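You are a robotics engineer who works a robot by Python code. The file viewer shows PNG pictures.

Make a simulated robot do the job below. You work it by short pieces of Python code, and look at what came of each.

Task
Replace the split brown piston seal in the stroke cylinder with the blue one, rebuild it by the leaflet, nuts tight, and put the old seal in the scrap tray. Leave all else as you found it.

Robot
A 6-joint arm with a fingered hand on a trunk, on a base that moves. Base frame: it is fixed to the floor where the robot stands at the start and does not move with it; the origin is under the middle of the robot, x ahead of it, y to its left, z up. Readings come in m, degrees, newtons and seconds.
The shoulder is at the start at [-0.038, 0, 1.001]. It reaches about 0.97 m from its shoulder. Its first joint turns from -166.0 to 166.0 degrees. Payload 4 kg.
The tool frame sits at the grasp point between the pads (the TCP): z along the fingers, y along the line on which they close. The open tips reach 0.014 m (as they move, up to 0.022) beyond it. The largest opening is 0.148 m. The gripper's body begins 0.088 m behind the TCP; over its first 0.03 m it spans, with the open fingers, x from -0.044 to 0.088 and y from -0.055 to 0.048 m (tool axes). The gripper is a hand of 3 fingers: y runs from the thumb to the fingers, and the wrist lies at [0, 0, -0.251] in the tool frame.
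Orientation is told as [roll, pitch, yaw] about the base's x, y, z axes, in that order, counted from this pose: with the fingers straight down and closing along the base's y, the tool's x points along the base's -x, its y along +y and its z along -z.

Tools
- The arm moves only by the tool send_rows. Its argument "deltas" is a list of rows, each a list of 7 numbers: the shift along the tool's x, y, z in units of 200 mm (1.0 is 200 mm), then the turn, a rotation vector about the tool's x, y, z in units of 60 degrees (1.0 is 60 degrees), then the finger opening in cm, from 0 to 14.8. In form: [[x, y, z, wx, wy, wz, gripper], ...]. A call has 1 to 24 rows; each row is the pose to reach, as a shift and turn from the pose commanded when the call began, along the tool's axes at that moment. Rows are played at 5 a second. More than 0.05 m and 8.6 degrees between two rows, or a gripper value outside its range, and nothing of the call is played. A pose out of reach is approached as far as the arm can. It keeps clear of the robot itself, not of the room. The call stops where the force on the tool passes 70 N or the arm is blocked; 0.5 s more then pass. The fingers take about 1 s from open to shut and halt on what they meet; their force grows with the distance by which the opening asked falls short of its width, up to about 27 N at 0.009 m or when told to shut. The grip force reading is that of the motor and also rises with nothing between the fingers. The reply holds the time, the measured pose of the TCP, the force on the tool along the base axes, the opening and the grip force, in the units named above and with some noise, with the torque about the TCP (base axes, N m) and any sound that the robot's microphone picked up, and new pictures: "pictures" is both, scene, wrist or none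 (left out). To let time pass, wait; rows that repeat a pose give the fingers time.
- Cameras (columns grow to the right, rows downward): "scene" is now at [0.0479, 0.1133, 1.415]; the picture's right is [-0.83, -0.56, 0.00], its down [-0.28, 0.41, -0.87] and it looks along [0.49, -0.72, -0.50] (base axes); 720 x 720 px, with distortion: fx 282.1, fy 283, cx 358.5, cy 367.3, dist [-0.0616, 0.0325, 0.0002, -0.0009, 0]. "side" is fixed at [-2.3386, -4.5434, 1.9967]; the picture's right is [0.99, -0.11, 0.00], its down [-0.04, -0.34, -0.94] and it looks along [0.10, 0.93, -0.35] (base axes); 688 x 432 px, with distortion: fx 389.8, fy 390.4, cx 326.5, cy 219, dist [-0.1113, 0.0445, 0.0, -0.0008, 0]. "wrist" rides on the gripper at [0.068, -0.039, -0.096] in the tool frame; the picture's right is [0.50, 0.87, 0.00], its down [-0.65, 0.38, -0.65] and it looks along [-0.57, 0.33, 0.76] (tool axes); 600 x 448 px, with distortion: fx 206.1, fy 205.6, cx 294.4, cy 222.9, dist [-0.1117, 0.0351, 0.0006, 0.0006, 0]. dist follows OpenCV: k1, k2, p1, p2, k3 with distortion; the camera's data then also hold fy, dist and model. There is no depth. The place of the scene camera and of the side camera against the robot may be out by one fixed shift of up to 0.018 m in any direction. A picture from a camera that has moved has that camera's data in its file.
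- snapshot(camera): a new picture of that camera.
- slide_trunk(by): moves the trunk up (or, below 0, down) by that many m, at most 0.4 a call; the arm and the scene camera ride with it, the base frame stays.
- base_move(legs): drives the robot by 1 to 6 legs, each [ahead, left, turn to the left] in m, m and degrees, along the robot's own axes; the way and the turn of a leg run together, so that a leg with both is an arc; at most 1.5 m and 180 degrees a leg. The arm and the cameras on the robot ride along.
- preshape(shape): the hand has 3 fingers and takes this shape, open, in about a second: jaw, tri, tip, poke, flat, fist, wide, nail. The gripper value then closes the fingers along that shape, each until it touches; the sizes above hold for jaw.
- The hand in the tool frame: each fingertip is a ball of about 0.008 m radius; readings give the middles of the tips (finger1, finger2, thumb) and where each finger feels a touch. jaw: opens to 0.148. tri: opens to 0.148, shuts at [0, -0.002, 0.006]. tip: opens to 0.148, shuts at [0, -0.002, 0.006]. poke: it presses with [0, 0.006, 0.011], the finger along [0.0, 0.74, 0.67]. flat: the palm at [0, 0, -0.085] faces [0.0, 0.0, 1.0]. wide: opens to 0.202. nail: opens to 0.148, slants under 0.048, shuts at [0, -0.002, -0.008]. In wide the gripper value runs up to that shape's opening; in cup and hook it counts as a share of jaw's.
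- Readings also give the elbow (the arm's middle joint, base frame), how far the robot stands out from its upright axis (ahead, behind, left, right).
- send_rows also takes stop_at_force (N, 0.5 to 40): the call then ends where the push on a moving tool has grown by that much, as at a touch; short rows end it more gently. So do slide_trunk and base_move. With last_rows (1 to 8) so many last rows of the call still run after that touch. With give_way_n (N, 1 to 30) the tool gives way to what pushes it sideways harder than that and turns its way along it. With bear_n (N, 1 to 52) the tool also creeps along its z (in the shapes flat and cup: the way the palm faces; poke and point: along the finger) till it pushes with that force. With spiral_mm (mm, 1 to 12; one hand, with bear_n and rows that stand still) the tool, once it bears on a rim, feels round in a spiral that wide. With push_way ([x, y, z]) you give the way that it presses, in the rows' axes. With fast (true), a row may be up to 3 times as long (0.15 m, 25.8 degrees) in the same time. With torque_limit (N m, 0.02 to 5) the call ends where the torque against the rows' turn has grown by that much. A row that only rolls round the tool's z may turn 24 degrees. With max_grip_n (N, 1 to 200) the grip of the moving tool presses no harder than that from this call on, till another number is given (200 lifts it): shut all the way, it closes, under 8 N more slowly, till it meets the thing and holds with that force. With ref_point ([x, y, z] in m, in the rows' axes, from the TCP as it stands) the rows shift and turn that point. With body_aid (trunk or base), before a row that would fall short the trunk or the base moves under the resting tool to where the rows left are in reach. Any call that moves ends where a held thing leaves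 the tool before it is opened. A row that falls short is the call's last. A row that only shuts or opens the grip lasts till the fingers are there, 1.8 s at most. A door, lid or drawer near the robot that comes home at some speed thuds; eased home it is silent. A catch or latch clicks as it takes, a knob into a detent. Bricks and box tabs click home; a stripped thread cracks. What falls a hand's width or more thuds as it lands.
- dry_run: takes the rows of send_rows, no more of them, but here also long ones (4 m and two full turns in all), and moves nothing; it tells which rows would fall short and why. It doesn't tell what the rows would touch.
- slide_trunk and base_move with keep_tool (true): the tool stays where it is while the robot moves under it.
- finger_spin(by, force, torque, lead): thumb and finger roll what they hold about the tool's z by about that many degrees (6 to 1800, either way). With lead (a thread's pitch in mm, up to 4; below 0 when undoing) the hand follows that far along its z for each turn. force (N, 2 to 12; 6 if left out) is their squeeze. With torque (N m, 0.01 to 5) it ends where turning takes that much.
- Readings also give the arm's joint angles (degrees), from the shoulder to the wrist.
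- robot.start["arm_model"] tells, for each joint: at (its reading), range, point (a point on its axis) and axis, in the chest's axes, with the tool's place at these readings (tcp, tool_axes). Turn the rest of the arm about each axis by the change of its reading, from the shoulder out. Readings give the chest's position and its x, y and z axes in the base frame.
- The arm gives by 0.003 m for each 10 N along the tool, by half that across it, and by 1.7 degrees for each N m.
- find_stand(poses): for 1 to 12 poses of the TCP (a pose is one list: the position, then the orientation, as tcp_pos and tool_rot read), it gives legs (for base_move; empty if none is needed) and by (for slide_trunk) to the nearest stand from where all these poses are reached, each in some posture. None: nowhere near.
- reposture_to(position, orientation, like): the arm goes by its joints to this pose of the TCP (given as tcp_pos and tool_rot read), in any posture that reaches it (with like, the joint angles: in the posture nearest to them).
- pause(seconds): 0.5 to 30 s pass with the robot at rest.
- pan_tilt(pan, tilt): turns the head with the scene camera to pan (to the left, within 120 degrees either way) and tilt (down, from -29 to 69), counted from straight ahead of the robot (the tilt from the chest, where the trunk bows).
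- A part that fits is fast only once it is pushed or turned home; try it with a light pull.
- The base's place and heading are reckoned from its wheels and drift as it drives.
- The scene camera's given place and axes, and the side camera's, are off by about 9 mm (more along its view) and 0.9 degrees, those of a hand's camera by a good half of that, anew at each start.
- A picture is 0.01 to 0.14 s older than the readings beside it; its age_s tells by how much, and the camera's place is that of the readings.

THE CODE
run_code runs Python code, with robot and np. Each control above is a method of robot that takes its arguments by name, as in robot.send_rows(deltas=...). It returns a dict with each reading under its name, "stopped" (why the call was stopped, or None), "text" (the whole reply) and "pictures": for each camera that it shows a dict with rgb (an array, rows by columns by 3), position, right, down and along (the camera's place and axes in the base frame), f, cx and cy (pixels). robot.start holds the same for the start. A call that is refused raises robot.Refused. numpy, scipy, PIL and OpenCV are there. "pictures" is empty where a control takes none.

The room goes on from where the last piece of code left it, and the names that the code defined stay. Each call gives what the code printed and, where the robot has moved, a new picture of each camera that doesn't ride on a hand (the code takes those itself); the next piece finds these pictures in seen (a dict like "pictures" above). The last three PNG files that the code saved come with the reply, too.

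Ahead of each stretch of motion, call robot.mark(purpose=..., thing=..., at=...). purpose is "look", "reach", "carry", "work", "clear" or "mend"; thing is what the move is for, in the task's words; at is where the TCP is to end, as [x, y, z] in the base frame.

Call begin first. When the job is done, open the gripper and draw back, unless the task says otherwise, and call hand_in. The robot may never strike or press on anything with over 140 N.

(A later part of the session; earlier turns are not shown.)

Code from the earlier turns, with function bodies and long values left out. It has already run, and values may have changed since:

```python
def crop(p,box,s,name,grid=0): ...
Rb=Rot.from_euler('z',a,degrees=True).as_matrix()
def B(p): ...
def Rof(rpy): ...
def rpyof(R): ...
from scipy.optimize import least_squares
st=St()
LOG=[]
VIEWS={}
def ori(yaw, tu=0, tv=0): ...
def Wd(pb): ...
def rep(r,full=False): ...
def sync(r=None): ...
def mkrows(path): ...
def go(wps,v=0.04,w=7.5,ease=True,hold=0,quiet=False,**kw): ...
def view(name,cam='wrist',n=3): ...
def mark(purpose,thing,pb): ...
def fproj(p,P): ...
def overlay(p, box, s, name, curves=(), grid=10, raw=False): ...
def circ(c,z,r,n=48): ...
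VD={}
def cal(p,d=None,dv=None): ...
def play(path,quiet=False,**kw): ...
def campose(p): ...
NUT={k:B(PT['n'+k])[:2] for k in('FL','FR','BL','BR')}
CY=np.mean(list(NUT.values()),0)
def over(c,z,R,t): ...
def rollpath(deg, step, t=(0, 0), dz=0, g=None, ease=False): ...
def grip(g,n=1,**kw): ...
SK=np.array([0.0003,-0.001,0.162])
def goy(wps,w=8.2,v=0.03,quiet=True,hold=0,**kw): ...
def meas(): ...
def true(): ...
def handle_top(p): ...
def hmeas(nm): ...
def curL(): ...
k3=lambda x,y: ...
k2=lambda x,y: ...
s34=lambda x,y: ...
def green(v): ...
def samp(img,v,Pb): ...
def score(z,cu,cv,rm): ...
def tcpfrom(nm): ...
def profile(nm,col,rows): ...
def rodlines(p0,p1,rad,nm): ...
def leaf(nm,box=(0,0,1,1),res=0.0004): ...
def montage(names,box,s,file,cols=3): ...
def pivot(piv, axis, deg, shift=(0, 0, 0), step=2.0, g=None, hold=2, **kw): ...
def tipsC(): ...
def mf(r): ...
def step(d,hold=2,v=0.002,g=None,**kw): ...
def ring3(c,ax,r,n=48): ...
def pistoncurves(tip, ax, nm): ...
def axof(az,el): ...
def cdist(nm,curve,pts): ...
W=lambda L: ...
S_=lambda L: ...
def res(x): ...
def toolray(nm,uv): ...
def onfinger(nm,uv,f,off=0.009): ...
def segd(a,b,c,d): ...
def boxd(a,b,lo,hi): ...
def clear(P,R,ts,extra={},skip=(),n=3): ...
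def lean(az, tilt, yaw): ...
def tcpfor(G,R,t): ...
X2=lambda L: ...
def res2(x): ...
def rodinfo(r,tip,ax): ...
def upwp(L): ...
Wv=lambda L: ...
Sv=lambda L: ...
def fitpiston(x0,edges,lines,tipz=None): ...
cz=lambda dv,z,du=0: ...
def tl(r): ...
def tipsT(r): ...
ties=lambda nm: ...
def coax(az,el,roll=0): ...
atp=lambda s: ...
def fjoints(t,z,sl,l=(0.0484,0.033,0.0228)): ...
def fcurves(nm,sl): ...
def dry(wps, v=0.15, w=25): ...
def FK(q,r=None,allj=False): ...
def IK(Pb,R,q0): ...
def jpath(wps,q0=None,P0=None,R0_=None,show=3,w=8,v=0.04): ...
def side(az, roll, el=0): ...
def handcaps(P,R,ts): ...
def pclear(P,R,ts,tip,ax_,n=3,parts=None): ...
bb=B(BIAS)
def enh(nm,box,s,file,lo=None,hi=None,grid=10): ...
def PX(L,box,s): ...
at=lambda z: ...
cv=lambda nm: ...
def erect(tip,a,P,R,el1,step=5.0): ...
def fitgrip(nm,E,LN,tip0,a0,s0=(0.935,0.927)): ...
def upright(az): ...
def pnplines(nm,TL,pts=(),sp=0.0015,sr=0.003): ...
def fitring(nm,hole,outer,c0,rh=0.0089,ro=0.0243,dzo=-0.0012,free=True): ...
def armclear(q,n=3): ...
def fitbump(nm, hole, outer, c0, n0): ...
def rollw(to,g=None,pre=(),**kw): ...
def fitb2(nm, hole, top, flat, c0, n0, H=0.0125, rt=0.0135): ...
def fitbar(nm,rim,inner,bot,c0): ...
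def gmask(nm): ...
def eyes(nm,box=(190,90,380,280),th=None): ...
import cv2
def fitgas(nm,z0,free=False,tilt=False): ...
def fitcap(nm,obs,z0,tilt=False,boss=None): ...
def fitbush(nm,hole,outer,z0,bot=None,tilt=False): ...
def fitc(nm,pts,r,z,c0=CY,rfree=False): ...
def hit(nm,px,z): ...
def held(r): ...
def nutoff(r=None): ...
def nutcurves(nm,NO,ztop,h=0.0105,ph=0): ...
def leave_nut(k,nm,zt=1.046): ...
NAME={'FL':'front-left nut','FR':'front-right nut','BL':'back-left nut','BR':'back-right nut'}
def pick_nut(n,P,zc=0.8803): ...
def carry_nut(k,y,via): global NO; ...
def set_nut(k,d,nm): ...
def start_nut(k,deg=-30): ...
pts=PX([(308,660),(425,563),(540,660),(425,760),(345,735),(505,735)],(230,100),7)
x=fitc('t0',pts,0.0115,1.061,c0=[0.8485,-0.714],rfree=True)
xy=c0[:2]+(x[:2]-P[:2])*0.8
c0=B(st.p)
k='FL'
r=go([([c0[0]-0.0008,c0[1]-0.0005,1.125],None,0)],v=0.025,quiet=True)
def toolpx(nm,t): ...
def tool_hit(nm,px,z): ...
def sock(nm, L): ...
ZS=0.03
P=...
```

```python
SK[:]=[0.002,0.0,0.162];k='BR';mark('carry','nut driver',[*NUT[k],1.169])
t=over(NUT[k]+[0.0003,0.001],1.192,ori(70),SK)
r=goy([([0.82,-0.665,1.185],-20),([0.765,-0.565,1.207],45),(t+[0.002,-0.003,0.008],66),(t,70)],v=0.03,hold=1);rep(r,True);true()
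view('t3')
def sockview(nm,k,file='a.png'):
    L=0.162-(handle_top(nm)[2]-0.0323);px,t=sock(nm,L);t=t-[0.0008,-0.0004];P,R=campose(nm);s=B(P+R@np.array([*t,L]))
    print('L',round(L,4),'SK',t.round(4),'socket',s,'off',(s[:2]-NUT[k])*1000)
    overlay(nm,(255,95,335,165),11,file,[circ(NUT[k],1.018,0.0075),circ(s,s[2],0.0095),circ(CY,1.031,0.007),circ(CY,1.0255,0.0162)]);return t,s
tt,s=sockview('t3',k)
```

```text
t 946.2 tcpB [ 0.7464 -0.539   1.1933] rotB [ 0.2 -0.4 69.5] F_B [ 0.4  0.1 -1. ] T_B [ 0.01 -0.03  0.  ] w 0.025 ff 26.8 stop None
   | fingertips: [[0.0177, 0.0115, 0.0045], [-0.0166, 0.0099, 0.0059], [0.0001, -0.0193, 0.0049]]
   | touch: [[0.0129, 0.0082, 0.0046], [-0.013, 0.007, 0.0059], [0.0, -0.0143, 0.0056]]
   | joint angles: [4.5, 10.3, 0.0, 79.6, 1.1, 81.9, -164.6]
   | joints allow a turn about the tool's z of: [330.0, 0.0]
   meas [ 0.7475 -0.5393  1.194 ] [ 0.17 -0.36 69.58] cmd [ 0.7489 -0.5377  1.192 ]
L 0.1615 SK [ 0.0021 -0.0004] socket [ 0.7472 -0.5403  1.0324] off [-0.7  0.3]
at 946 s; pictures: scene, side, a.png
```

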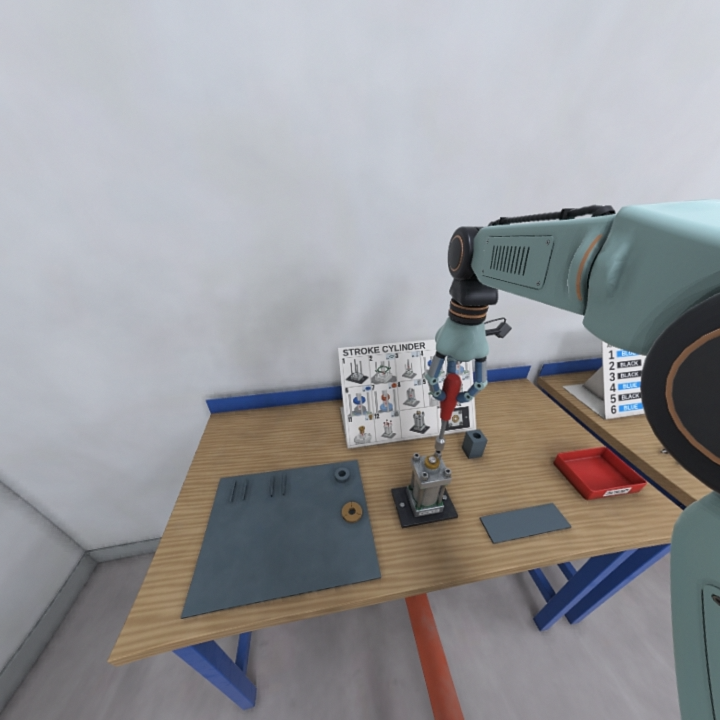

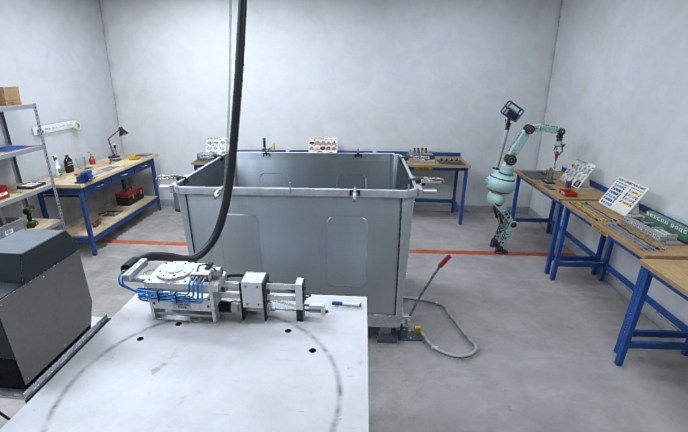

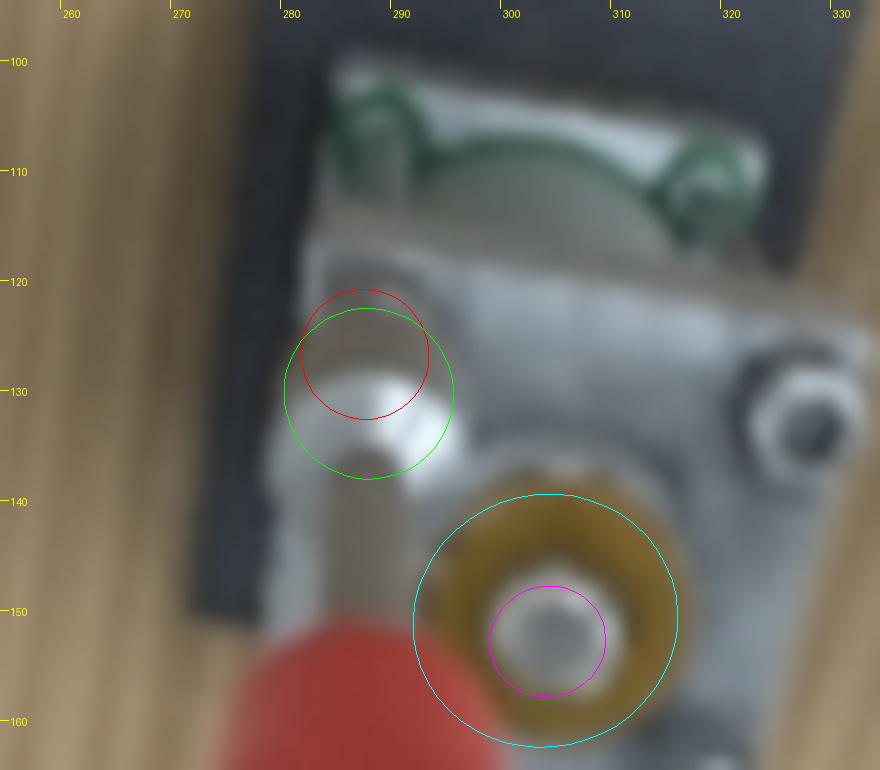

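```python
def tz(r): return float(B(np.array(r['wrist_torque']))[2])
def engage_cw(k,d=(0,0),ztop=1.018):
    c0=B(st.p);xy=c0[:2]+d;L=curL();zt=ztop+L-0.001
    mark('work',NAME[k],[*xy,zt-0.010])
    r=go([([*xy,zt+0.003],None),([*xy,zt-0.013],None)],v=0.003,ease=False,stop_at_force=3,quiet=True);rep(r);print('depth',round(zt-r['tcp_pos'][2],4))
    r=play(rollpath(-72,6,SK),bear_n=4,quiet=True);st.yaw-=72;rep(r);d=zt-r['tcp_pos'][2];print('depth',round(d,4))
    if d<0.0085:
        r=play(rollpath(-63,7,SK),bear_n=4,quiet=True);st.yaw-=63;rep(r);d=zt-r['tcp_pos'][2];print('depth',round(d,4))
    return r,d
r,d=engage_cw('BR',np.array([-0.0002,-0.0008]));true()
view('t4');tt,s=sockview('t4','BR');hmeas('tmp')
```

```text
t 948.0 tcpB [ 0.7477 -0.539   1.1769] rotB [ 0.2 -0.3 69.5] F_B [ 0.4 -0.1 -0.4] T_B [ 0.03 -0.    0.  ] w 0.0257 ff 26.8 stop stopped in row 7: the force on the tool changed by as much as was asked; the commanded pose now lies on the row's line, as far along as the tool got
   | touch: [[0.0135, 0.0089, 0.0048], [-0.013, 0.007, 0.0058], [0.0002, -0.0142, 0.0048]]
   | joints allow a turn about the tool's z of: [330.0, 0.0]
   | stopped in row 7: the force on the tool changed by as much as was asked; the commanded pose now lies on the row's line, as far along as the tool got
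depth 0.0016
t 950.8 tcpB [ 0.7479 -0.5395  1.1672] rotB [ 0.4 -0.1 -2.3] F_B [-0.4  0.7  1.4] T_B [ 0.01 -0.02  0.  ] w 0.0255 ff 26.9 stop None
   | touch: [[0.0136, 0.0078, 0.0051], [-0.0127, 0.0072, 0.0057], [0.0001, -0.0142, 0.0048]]
   | joints allow a turn about the tool's z of: [260.0, -80.0]
depth 0.0113
   meas [ 0.7494 -0.5411  1.1684] [ 0.33 -0.16 -2.23] cmd [ 0.75   -0.5404  1.1668]
L 0.1614 SK [0.0026 0.001 ] socket [ 0.7479 -0.5404  1.0074] off [0.  0.2]
   handle (np.float64(265.7), np.float64(151.59), 0.0329) abs 1.2001
at 951 s; pictures: scene, side, a.png
```

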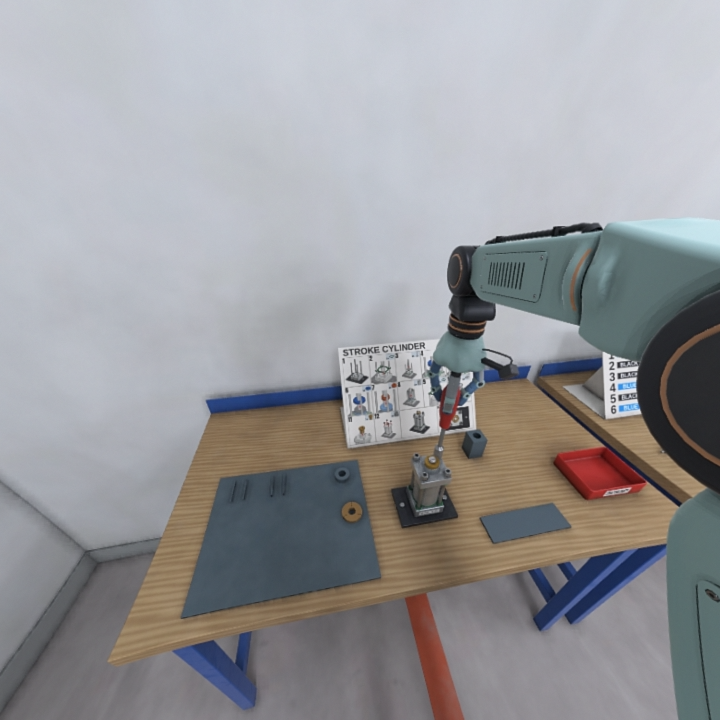

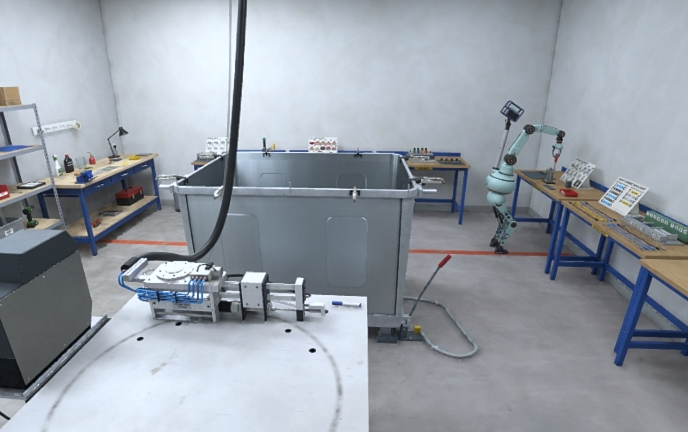

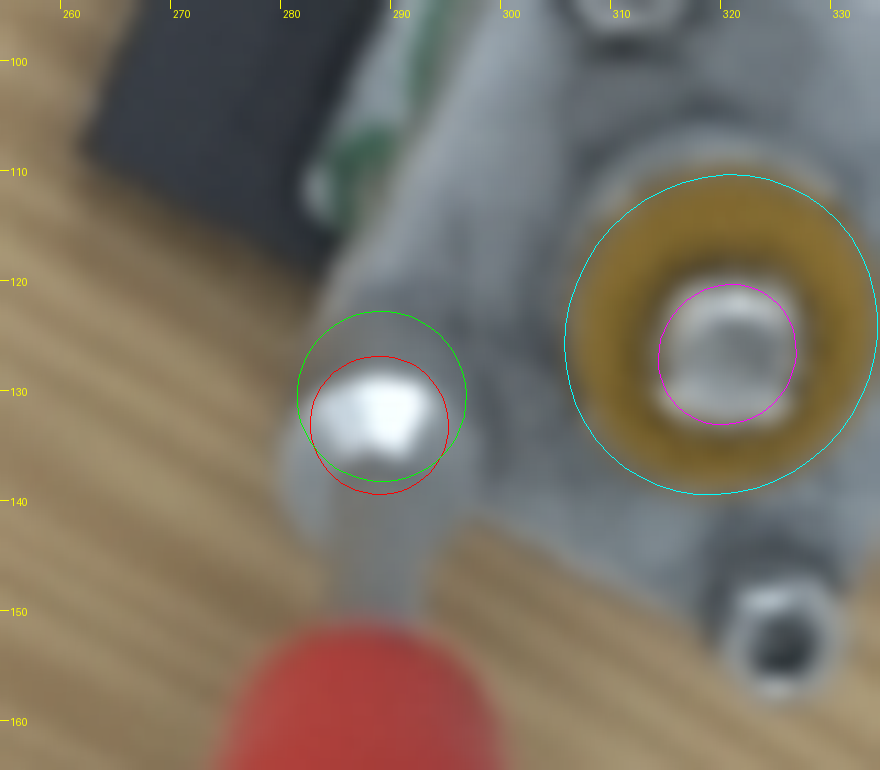

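```python
def myaw(r):
    y=rpyof(Rb.T@Rof(r['tool_rot']))[2]+0.35;return y+360*np.round((st.yaw-y)/360)
def spin(to,step=22,dz=0.0,dxy=(0,0),g=None,pre=(),**kw):
    y0=st.yaw;p0=B(st.p);n=int(np.ceil(abs(to-y0)/step));g_=st.g if g is None else g
    path=[(st.p.copy(),st.R.copy(),x) for x in pre]+[(Wd(p0+np.array([*dxy,dz])*i/n),ori(y0+(to-y0)*i/n),g_) for i in range(1,n+1)]
    assert len(path)<=24
    r=robot.send_rows(deltas=mkrows(path),**kw);st.r=r;st.g=g_;LOG.append({k:v for k,v in r.items() if k!='pictures'})
    if r['stopped']:
        ym=rpyof(Rb.T@Rof(r['tool_rot']))[2]+0.35;lo,hi=min(y0,to)-15,max(y0,to)+15
        c=[ym+360*j for j in(-1,0,1) if lo<=ym+360*j<=hi];y=c[0];f=np.clip((y-y0)/(to-y0),0,1)
        st.p=Wd(p0+np.array([*dxy,dz])*f);st.R=ori(y);st.yaw=y
    else: st.p,st.R=path[-1][0].copy(),path[-1][1].copy();st.yaw=to
    snd=[l for l in r['text'].split('\n') if l.startswith('heard')]
    print('t',r['time_s'],'yaw %.0f'%st.yaw,'tcp',B(np.array(r['tcp_pos']))+bb,'F',B(np.array(r['wrist_force'])).round(1),'T',B(np.array(r['wrist_torque'])).round(2),'w',r['width'],'ff',r['finger_force'],snd,r['stopped'] or '');return r
def centre(k):
    P,R=meas();a=R[:,2];s=B(P);return np.clip(NUT[k]-s[:2],-0.0025,0.0025)
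def back(k,g=3.9):
    r=grip(g)
    if r.get('touch') and any(r['touch']): print('still touching',r['touch'],r['width']);r=grip(g+0.35)
    return spin(69,dxy=centre(k)*0.7)
def turn(to=-246,step=22,tl=0.15):
    return spin(to,step,dz=-0.00125*(st.yaw-to)/360,g=0,pre=[0] if st.g>0 else (),torque_limit=tl)
st.yaw=-2
r=spin(-246,dz=-0.0007,dxy=centre('BR')*0.7,torque_limit=0.15);hmeas('tmp')
if not r['stopped']:
    r=back('BR');hmeas('t5');r=turn();hmeas('t6')
    montage(['t5','t6'],(200,100,380,300),3.4,'a.png',2)
```

```text
t 953.6 yaw -246 tcp [ 0.7494 -0.5428  1.1668] F [-0.8  0.  -0.2] T [0.05 0.07 0.  ] w 0.0255 ff 27.0 [] 
   handle (np.float64(265.35), np.float64(153.05), 0.0326) abs 1.1986
t 958.2 yaw 69 tcp [ 0.7482 -0.5412  1.166 ] F [-0.4  1.   0. ] T [-0.    0.02  0.02] w 0.0398 ff 0.0 [] 
   handle (np.float64(267.18), np.float64(153.72), 0.0339) abs 1.1991
t 962.7 yaw -246 tcp [ 0.7484 -0.5425  1.1649] F [ 0.5 -0.6 -0.1] T [-0.06  0.05  0.01] w 0.0268 ff 26.7 [] 
   handle (np.float64(267.55), np.float64(153.34), 0.0341) abs 1.1982
at 963 s; pictures: scene, side, a.png
```

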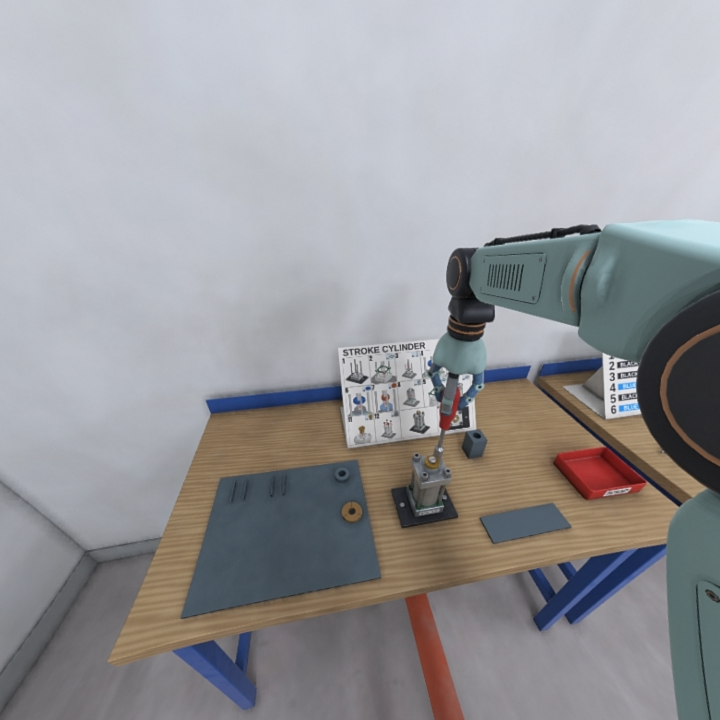

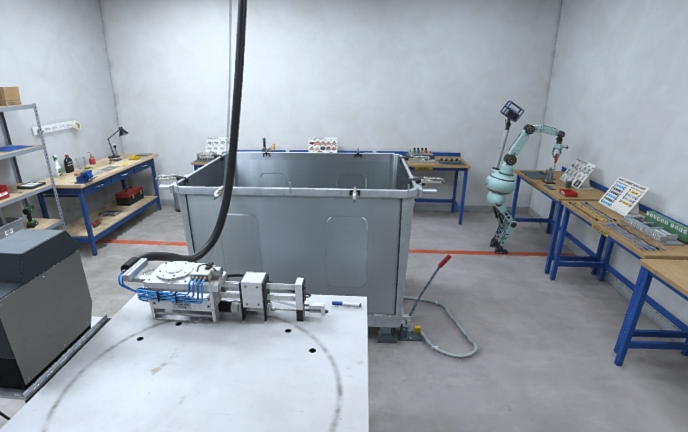

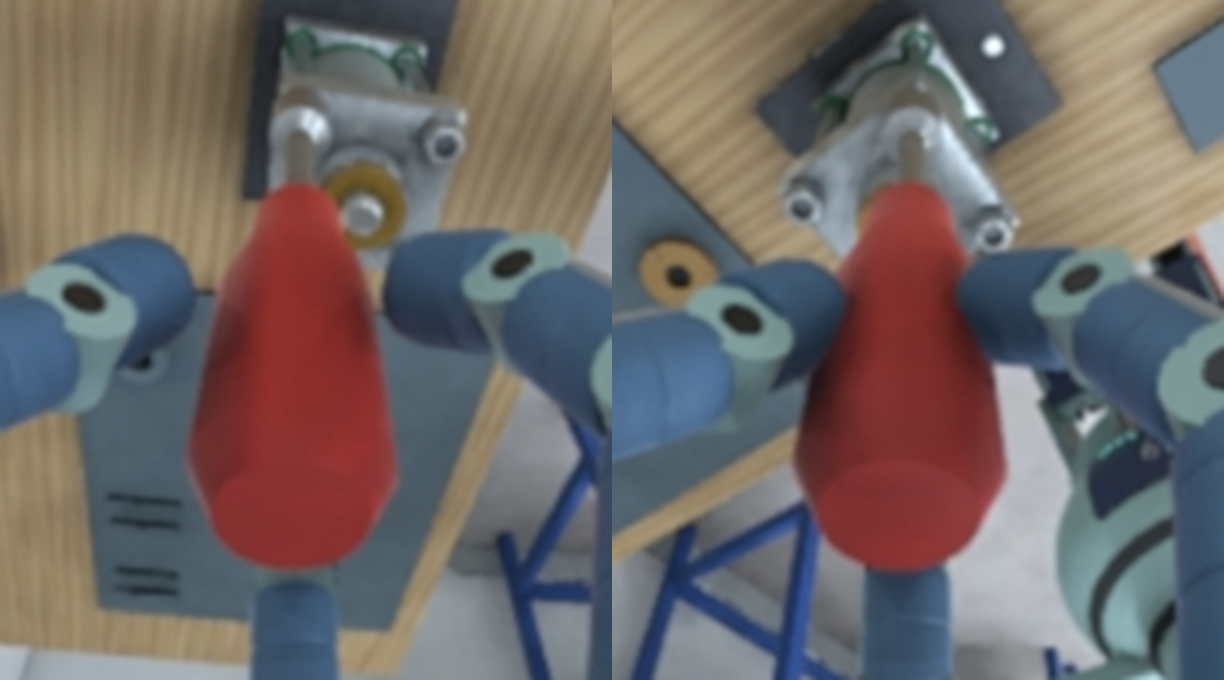

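```python
for i in range(2):
    r=back('BR');hmeas('tmp');r=turn();h=hmeas('tmp')
    if r['stopped']: break
```

```text
t 967.3 yaw 69 tcp [ 0.7473 -0.5408  1.1659] F [ 0.3 -0.   0.2] T [ 0.03 -0.01 -0.01] w 0.0389 ff 0.2 [] 
   handle (np.float64(265.75), np.float64(152.21), 0.0329) abs 1.198
t 971.6 yaw -246 tcp [ 0.7492 -0.5409  1.1644] F [-0.5  0.   0. ] T [ 0.01 -0.01 -0.02] w 0.0285 ff 26.6 [] 
   handle (np.float64(268.33), np.float64(153.3), 0.0346) abs 1.1982
t 976.3 yaw 69 tcp [ 0.7477 -0.5408  1.1644] F [0.1 1.  0.3] T [-0.01 -0.01 -0.04] w 0.0381 ff 0.3 [] 
   handle (np.float64(265.81), np.float64(152.85), 0.0329) abs 1.1965
t 980.2 yaw -246 tcp [ 0.7476 -0.5392  1.1614] F [-0.6 -0.6  0.4] T [-0.04  0.05  0.04] w 0.0287 ff 27.2 [] 
   handle (np.float64(269.94), np.float64(154.0), 0.0357) abs 1.1963
at 980 s; pictures: scene, side
```

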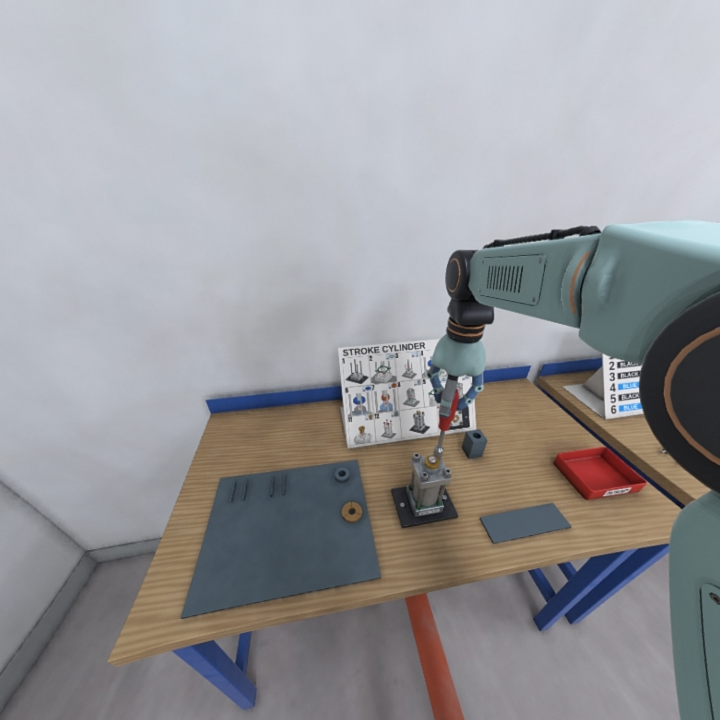

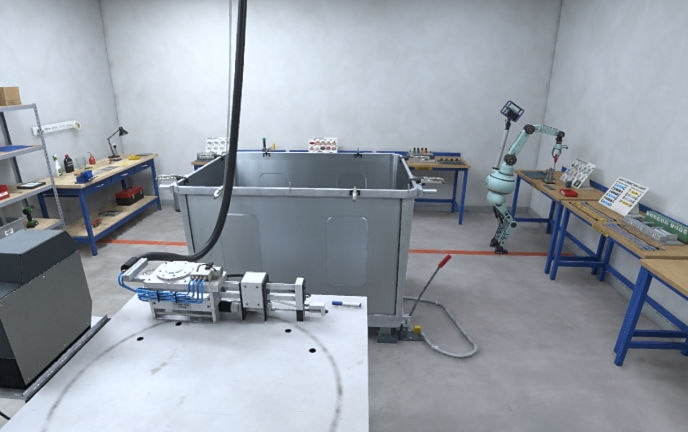

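```python
r=back('BR');hmeas('tmp');r=turn(step=14,tl=0.12);h=hmeas('tmp');print(r['text'])
```

```text
t 985.1 yaw 69 tcp [ 0.7476 -0.5412  1.1624] F [ 0.1 -0.2 -0.8] T [ 0.04 -0.    0.02] w 0.0391 ff 0.0 [] 
   handle (np.float64(267.31), np.float64(153.36), 0.0339) abs 1.1955
t 989.3 yaw -99 tcp [ 0.7475 -0.5412  1.1615] F [-0.3  1.4  0.5] T [0.01 0.03 0.08] w 0.0292 ff 27.3 [] stopped in row 14: the torque grew by the amount asked; the commanded pose is now the measured one
   handle (np.float64(270.73), np.float64(154.3), 0.0362) abs 1.1969
time_s: 989.3
tcp_pos: [0.634, -0.6691, 1.1607]
tool_rot: [-0.1, 0.1, -109.9]
wrist_force: [0.0, 1.4, 0.5]
wrist_torque: [0.02, 0.03, 0.08]
width: 0.0292
finger_force: 27.3
shape: tip
fingertips: [[0.0215, 0.0087, 0.0044], [-0.0185, 0.0127, 0.0051], [0.0001, -0.0173, 0.0036]]
touch: [[0.0156, 0.0104, 0.0051], [-0.0127, 0.0119, 0.0056], [-0.0023, -0.013, 0.0041]]
joint angles: [4.5, 10.7, 0.0, 84.1, 0.7, 76.8, 4.3]
elbow: [0.3012, -0.5753, 1.4547]
joints allow a turn about the tool's z of: [160.0, -170.0]
trunk travel left (down, up): [-0.263, 0.054]
robot x, y, heading: [0.1744, -0.5449, -11.1]
stands out: [0.524, 0.286, 0.349, 0.26]
chest position: [0.119, -0.5315, 1.1162]
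chest axes: [[0.9712, -0.1898, -0.1442], [0.1918, 0.9814, 0.0], [0.1416, -0.0277, 0.9895]]
head pan, tilt: [-10.0, 32.1]
stopped in row 14: the torque grew by the amount asked; the commanded pose is now the measured one
at 989 s; pictures: scene, side
```

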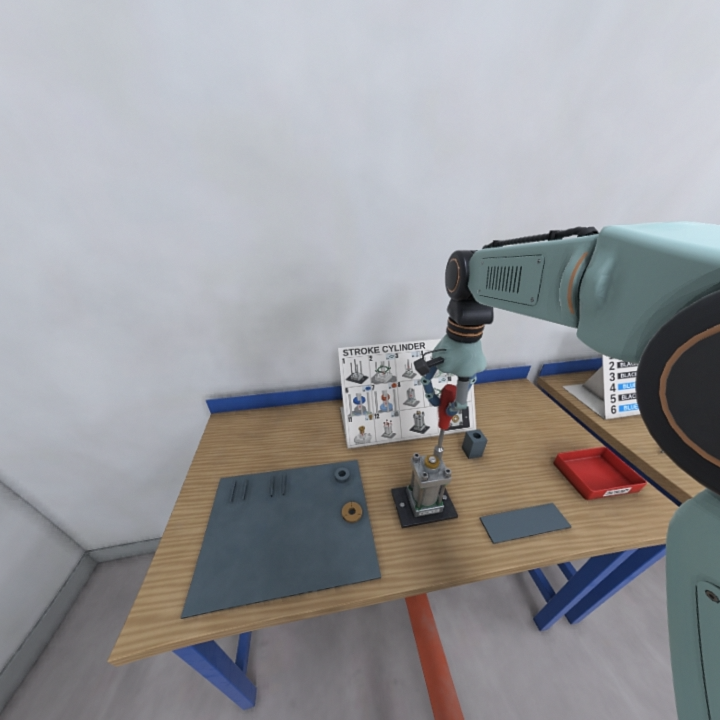

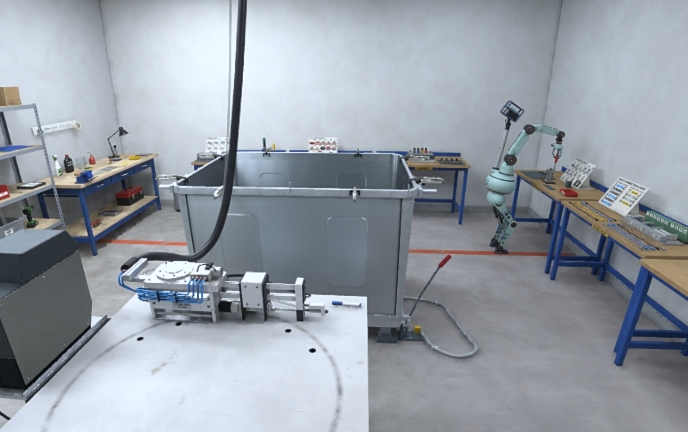

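```python
_spin=spin
def spin(*a,**kw):
    r=_spin(*a,**kw)
    if r['stopped'] and 'measured' in r['stopped']: sync(r)
    return r
sync(st.r)
for i in range(4):
    r=spin(st.yaw-10,step=5,torque_limit=0.3)
    print('     tips',r['fingertips'],'meas yaw',round(myaw(r),1))
    if tz(r)>0.3 or r['stopped']: break
```

```text
t 990.2 yaw -109 tcp [ 0.7474 -0.5413  1.1626] F [-1.3 -0.3 -0.2] T [-0.03  0.01  0.18] w 0.0295 ff 26.9 [] 
     tips [[0.02, 0.0087, 0.0051], [-0.0174, 0.0114, 0.0045], [0.0001, -0.0173, 0.0036]] meas yaw -108.4
t 991.1 yaw -119 tcp [ 0.7472 -0.5406  1.1612] F [-1.1  1.1 -0.6] T [-0.04  0.02  0.19] w 0.03 ff 27.4 [] 
     tips [[0.0175, 0.0127, 0.004], [-0.0209, 0.0101, 0.0048], [-0.0001, -0.0176, 0.004]] meas yaw -118.4
t 992.1 yaw -129 tcp [ 0.7479 -0.5402  1.1614] F [-2.4  1.1 -0.5] T [-0.06  0.07  0.24] w 0.03 ff 27.2 [] 
     tips [[0.0175, 0.0127, 0.004], [-0.021, 0.0105, 0.0046], [-0.0001, -0.0176, 0.004]] meas yaw -128.2
t 992.8 yaw -139 tcp [ 0.748  -0.5404  1.1615] F [-1.1  1.8  0.2] T [-0.03  0.07  0.22] w 0.0299 ff 27.1 [] 
     tips [[0.0179, 0.011, 0.0038], [-0.0197, 0.0117, 0.005], [-0.0001, -0.0176, 0.004]] meas yaw -138.0
at 993 s; pictures: scene, side
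```

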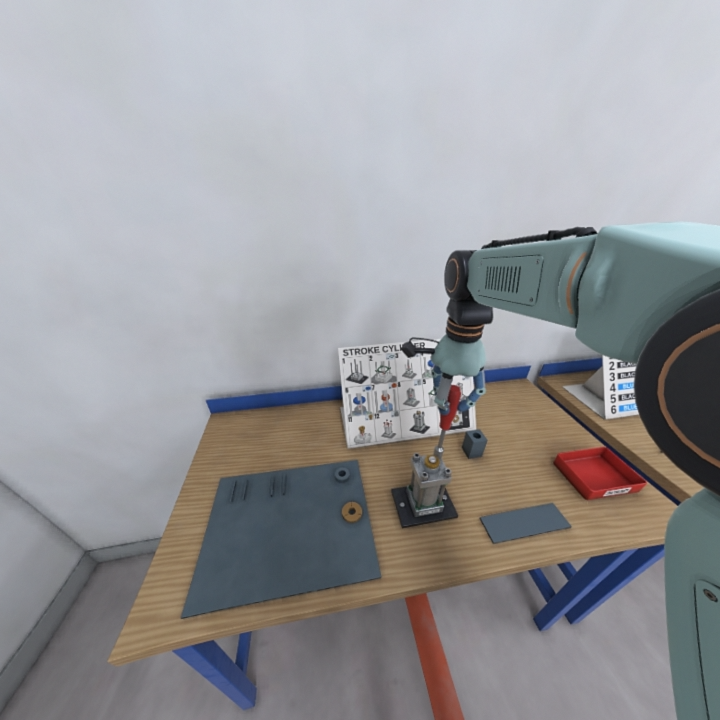

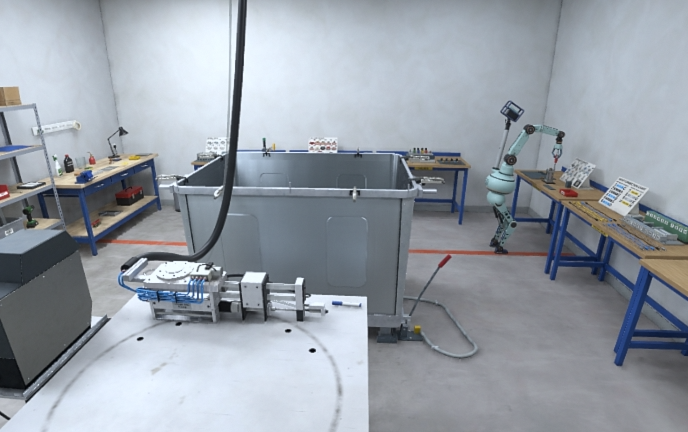

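```python
view('t7',n=4)
for i in range(4):
    r=spin(st.yaw-12,step=6,torque_limit=0.3)
    print('     tips',r['fingertips'],'touch',r.get('touch'),'meas yaw',round(myaw(r),1))
    if tz(r)>0.4 or r['stopped']: break
view('t8',n=4);montage(['t7','t8'],(240,110,340,290),4.5,'a.png',2)
```

```text
t 993.7 yaw -151 tcp [ 0.7481 -0.5409  1.1623] F [-1.4  0.4  0.1] T [-0.03  0.09  0.25] w 0.0287 ff 27.0 [] 
     tips [[0.0193, 0.0093, 0.0042], [-0.019, 0.0129, 0.005], [0.0, -0.0176, 0.0038]] touch [[0.0148, 0.0102, 0.0045], [-0.0149, 0.0123, 0.0046], [-0.0019, -0.0121, 0.004]] meas yaw -150.4
t 994.6 yaw -163 tcp [ 0.7476 -0.5408  1.1623] F [0.4 2.1 0.4] T [-0.03  0.09  0.26] w 0.0287 ff 27.3 [] 
     tips [[0.0193, 0.0093, 0.0042], [-0.019, 0.0129, 0.005], [0.0, -0.0176, 0.0038]] touch [[0.0141, 0.01, 0.0035], [-0.0137, 0.0121, 0.0055], [-0.0014, -0.0119, 0.0036]] meas yaw -162.1
t 995.5 yaw -175 tcp [ 0.7486 -0.541   1.1622] F [ 1.5  2.2 -0.6] T [-0.04  0.04  0.31] w 0.0288 ff 27.2 [] 
     tips [[0.0198, 0.008, 0.0039], [-0.018, 0.0136, 0.005], [0.0003, -0.0161, 0.0041]] touch [[0.0156, 0.0078, 0.0042], [-0.014, 0.013, 0.0057], [-0.0014, -0.0113, 0.0048]] meas yaw -174.1
t 996.6 yaw -187 tcp [ 0.7484 -0.5411  1.1623] F [ 0.6  1.2 -0.1] T [0.02 0.01 0.37] w 0.0287 ff 27.6 [] 
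     tips [[0.019, 0.0075, 0.0037], [-0.018, 0.0136, 0.005], [0.0006, -0.0171, 0.0039]] touch [[0.0145, 0.007, 0.0033], [-0.0136, 0.0122, 0.0051], [-0.0009, -0.0119, 0.0037]] meas yaw -186.1
at 997 s; pictures: scene, side, a.png
```

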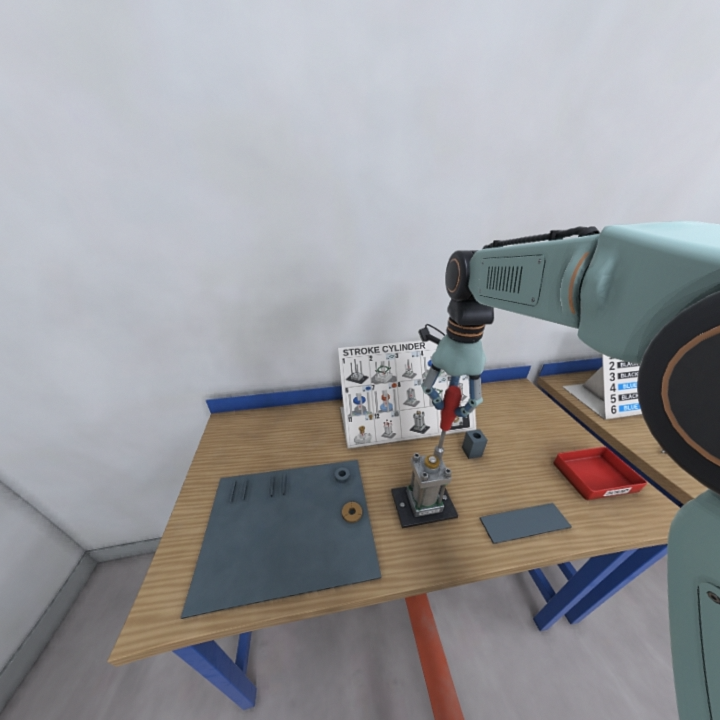

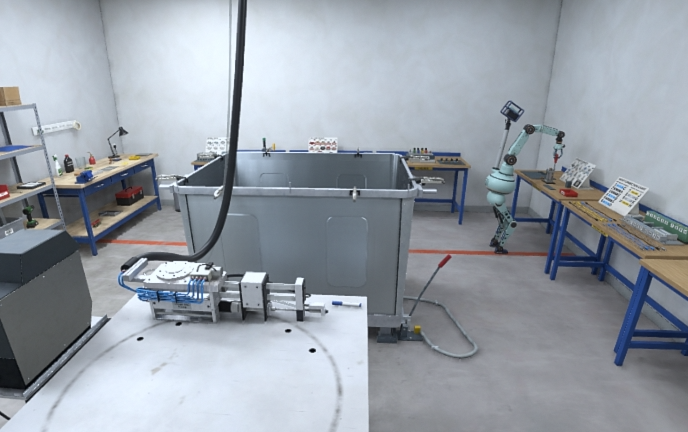

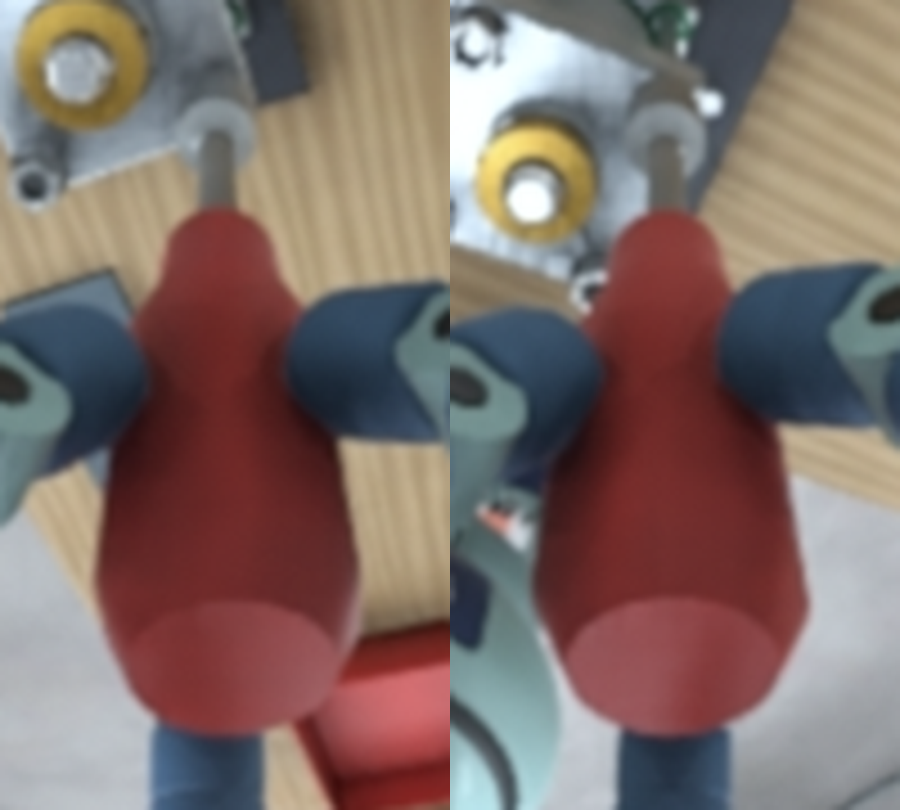

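```python
r=spin(st.yaw-12,step=4,torque_limit=0.12)
print('     tips',r['fingertips'],'touch',r.get('touch'),'meas yaw',round(myaw(r),1))
```

```text
t 997.7 yaw -199 tcp [ 0.7484 -0.541   1.1632] F [0.3 1.2 0.4] T [0.03 0.05 0.29] w 0.0281 ff 27.1 [] 
     tips [[0.0189, 0.0072, 0.0036], [-0.0196, 0.0126, 0.0048], [0.0006, -0.0169, 0.0051]] touch [[0.0142, 0.0059, 0.0038], [-0.0153, 0.0114, 0.0052], [-0.0009, -0.0119, 0.0049]] meas yaw -198.1
at 998 s; pictures: scene, side
```

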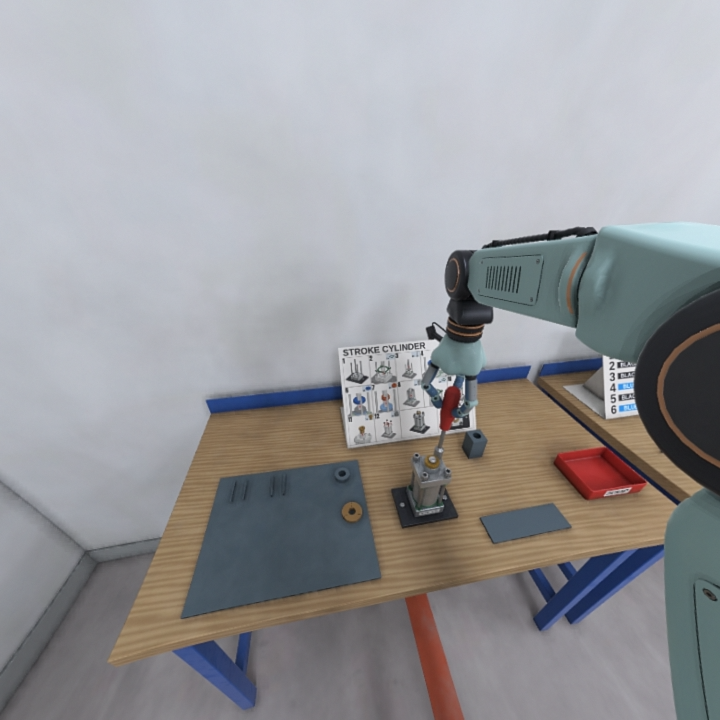

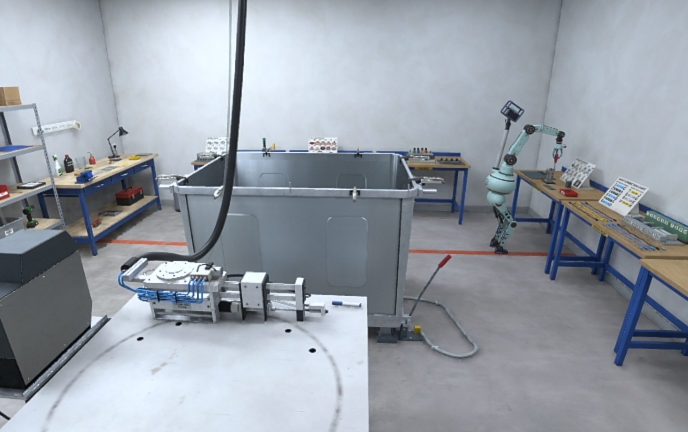

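```python
s=robot.snapshot(camera='wrist');print(s.keys())
def tmean(n=6):
    T=[]
    for i in range(n):
        r=robot.pause(seconds=0.5);T.append(tz(r))
    print('torque',np.round(T,2),'mean %.3f'%np.mean(T));return np.mean(T)
if 'wrist_torque' in s: print([round(tz(robot.snapshot(camera='wrist')),2) for i in range(10)])
else: tmean()
```

```text
dict_keys(['stopped', 'text', 'taken', 'pictures'])
torque [0.35 0.37 0.33 0.34 0.34 0.38] mean 0.352
at 1001 s; pictures: scene, side
```

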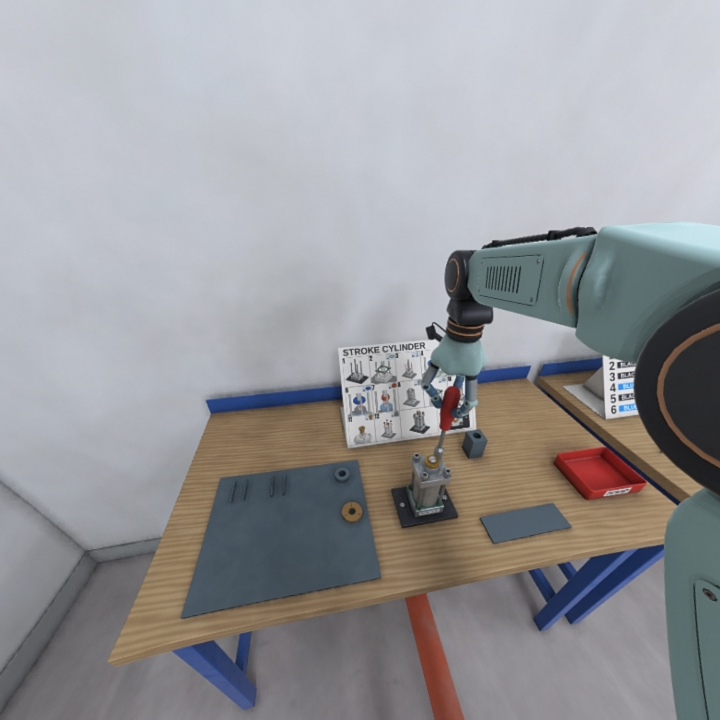

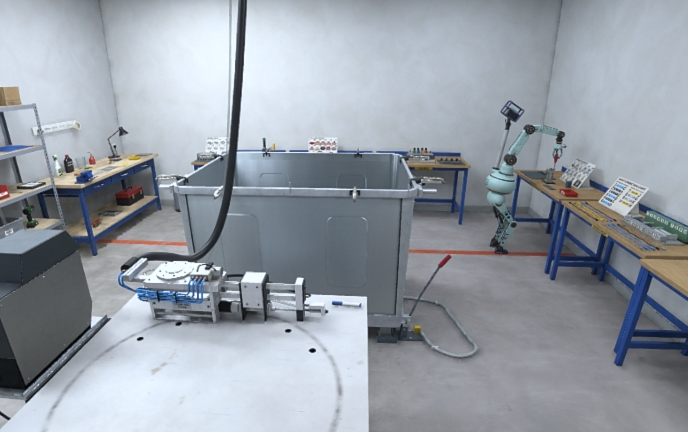

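```python
def regrip_top(k,zt=1.1625):
    r=grip(3.9)
    if r.get('touch') and any(r['touch']): print('still touching',r['touch'],r['width']);r=grip(4.3)
    P,R=meas();r=spin(69,dxy=centre(k)*0.7,dz=float(np.clip(zt-B(P)[2],-0.003,0.003)));h=hmeas('tmp')
    r=grip(0);print('w',r['width'],r['finger_force'],r.get('touch'));return r
def hop(k0,k,via=None,ztop=1.018):
    mark('carry','nut driver',[*NUT[k],1.169]);c0=B(st.p)
    r=go([(c0+[0,0,0.016],None,0)],v=0.006,ease=False,stop_at_force=8,quiet=True);rep(r)
    if r['stopped']: return r
    view('tmp');L=0.162-(handle_top('tmp')[2]-0.0323);px,t=sock('tmp',L);SK[:]=[*(t-[0.0008,-0.0004]),L];print('SK',SK)
    t=over(NUT[k]+[0.0005,0.0008],ztop+L+0.010,ori(69),SK);m=(NUT[k0]+NUT[k])/2
    diag=np.linalg.norm(NUT[k0]-NUT[k])>0.06;zc=(1.031 if diag else 1.026)+L+0.013
    r=go([([c0[0],c0[1],zc-0.006],ori(69)),([*m,zc],None),([t[0],t[1],zc-0.005],None),(t,None)],v=0.016,hold=1,quiet=True);rep(r);true();return r
r=regrip_top('BR')
r=hop('BR','FL');view('t9');tt,s=sockview('t9','FL')
```

```text
t 1005.2 yaw 69 tcp [ 0.7488 -0.5406  1.1626] F [0.1 0.4 0.3] T [0.01 0.   0.03] w 0.0402 ff 0.0 [] 
   handle (np.float64(265.45), np.float64(152.27), 0.0327) abs 1.1945
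w 0.0304 26.7 [[0.0135, 0.0088, 0.0052], [-0.0134, 0.006, 0.005], [0.0021, -0.0163, 0.0054]]
t 1009.0 tcpB [ 0.7468 -0.54    1.1774] rotB [ 0.   0.1 69.1] F_B [-0.   0.6 -1.4] T_B [-0.02  0.01  0.01] w 0.0305 ff 27.0 stop None
   | touch: [[0.0115, 0.0099, 0.0037], [-0.0161, 0.0047, 0.0051], [0.0005, -0.0149, 0.0036]]
   | joints allow a turn about the tool's z of: [330.0, 0.0]
SK [0.0025 0.0013 0.1595]
t 1011.0 tcpB [ 0.6966 -0.4848  1.1883] rotB [ 0.   0.  68.9] F_B [-0.2  0.9 -0.6] T_B [0.01 0.01 0.  ] w 0.0305 ff 26.8 stop None
   | touch: [[0.014, 0.0088, 0.0041], [-0.0143, 0.007, 0.0036], [0.0015, -0.0158, 0.0034]]
   | joints allow a turn about the tool's z of: [320.0, -10.0]
   meas [ 0.6979 -0.4847  1.1884] [-0.02 -0.03 69.03] cmd [ 0.6979 -0.4854  1.1875]
L 0.1606 SK [-0.0001  0.0021] socket [ 0.6962 -0.4834  1.0271] off [0.9 4.7]
at 1011 s; pictures: scene, side, a.png
```

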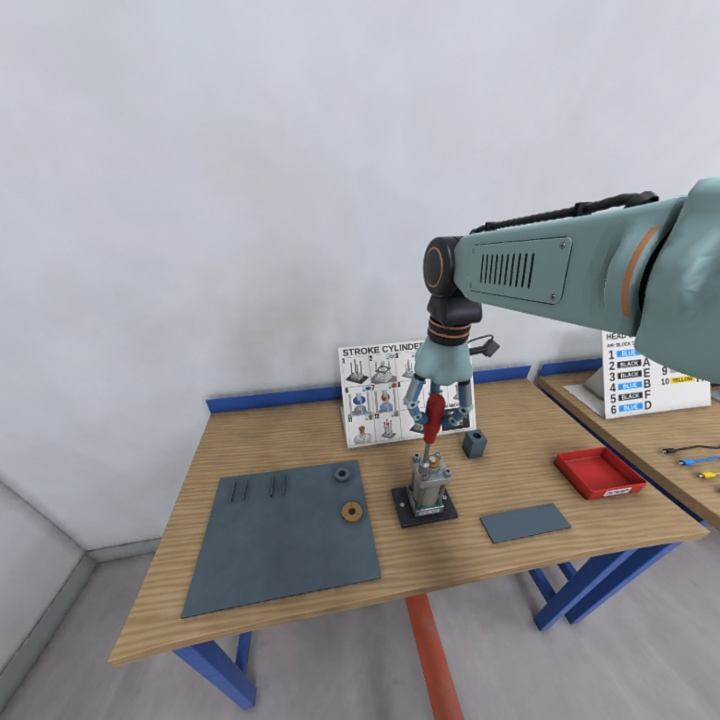

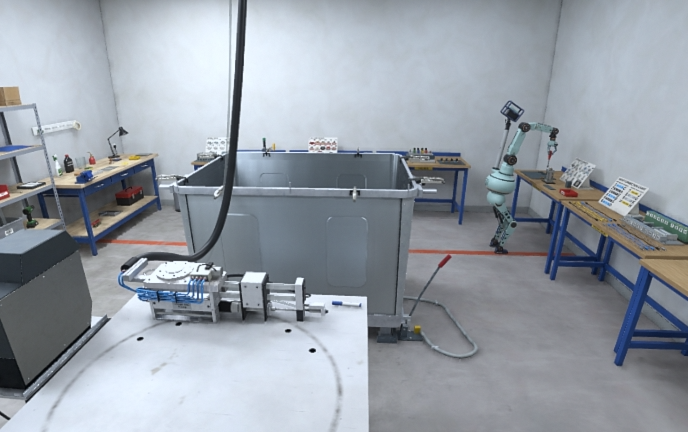

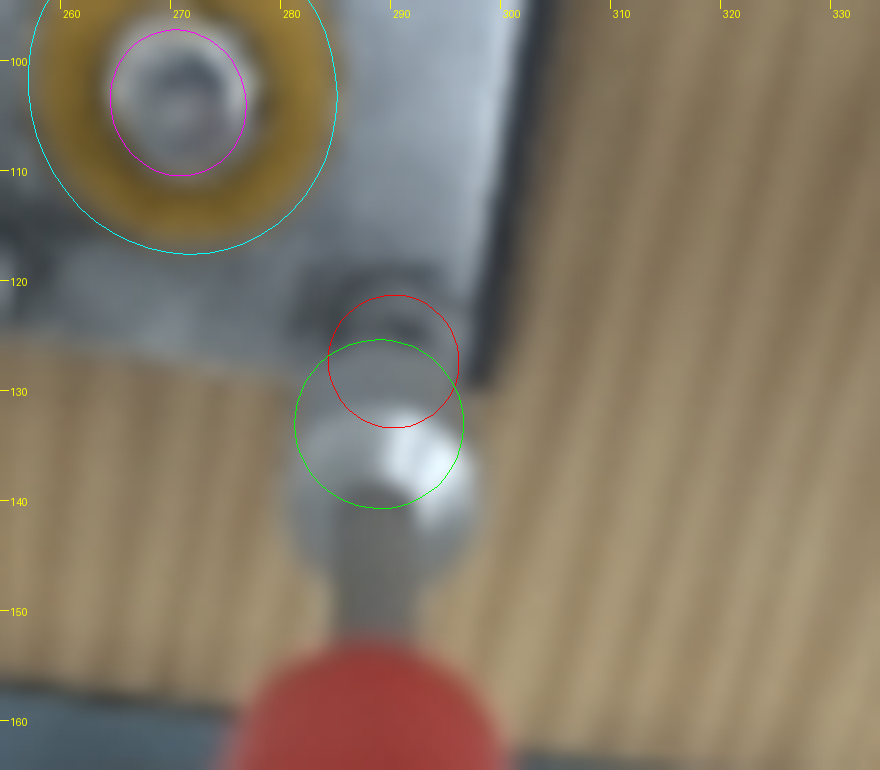

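```python
SK[:2]=tt;st.yaw=69
c0=B(st.p);r=go([(c0+[-0.0009,-0.0048,-0.004],None)],v=0.004,ease=False,quiet=True,hold=1);true()
view('t10');tt,s=sockview('t10','FL');SK[:2]=tt
```

```text
meas [ 0.6987 -0.49    1.1844] [ 0.01 -0.11 69.15] cmd [ 0.697  -0.4902  1.1835]
L 0.1606 SK [-0.0001  0.0021] socket [ 0.6965 -0.4886  1.0236] off [ 1.2 -0.5]
at 1012 s; pictures: scene, side, a.png
```

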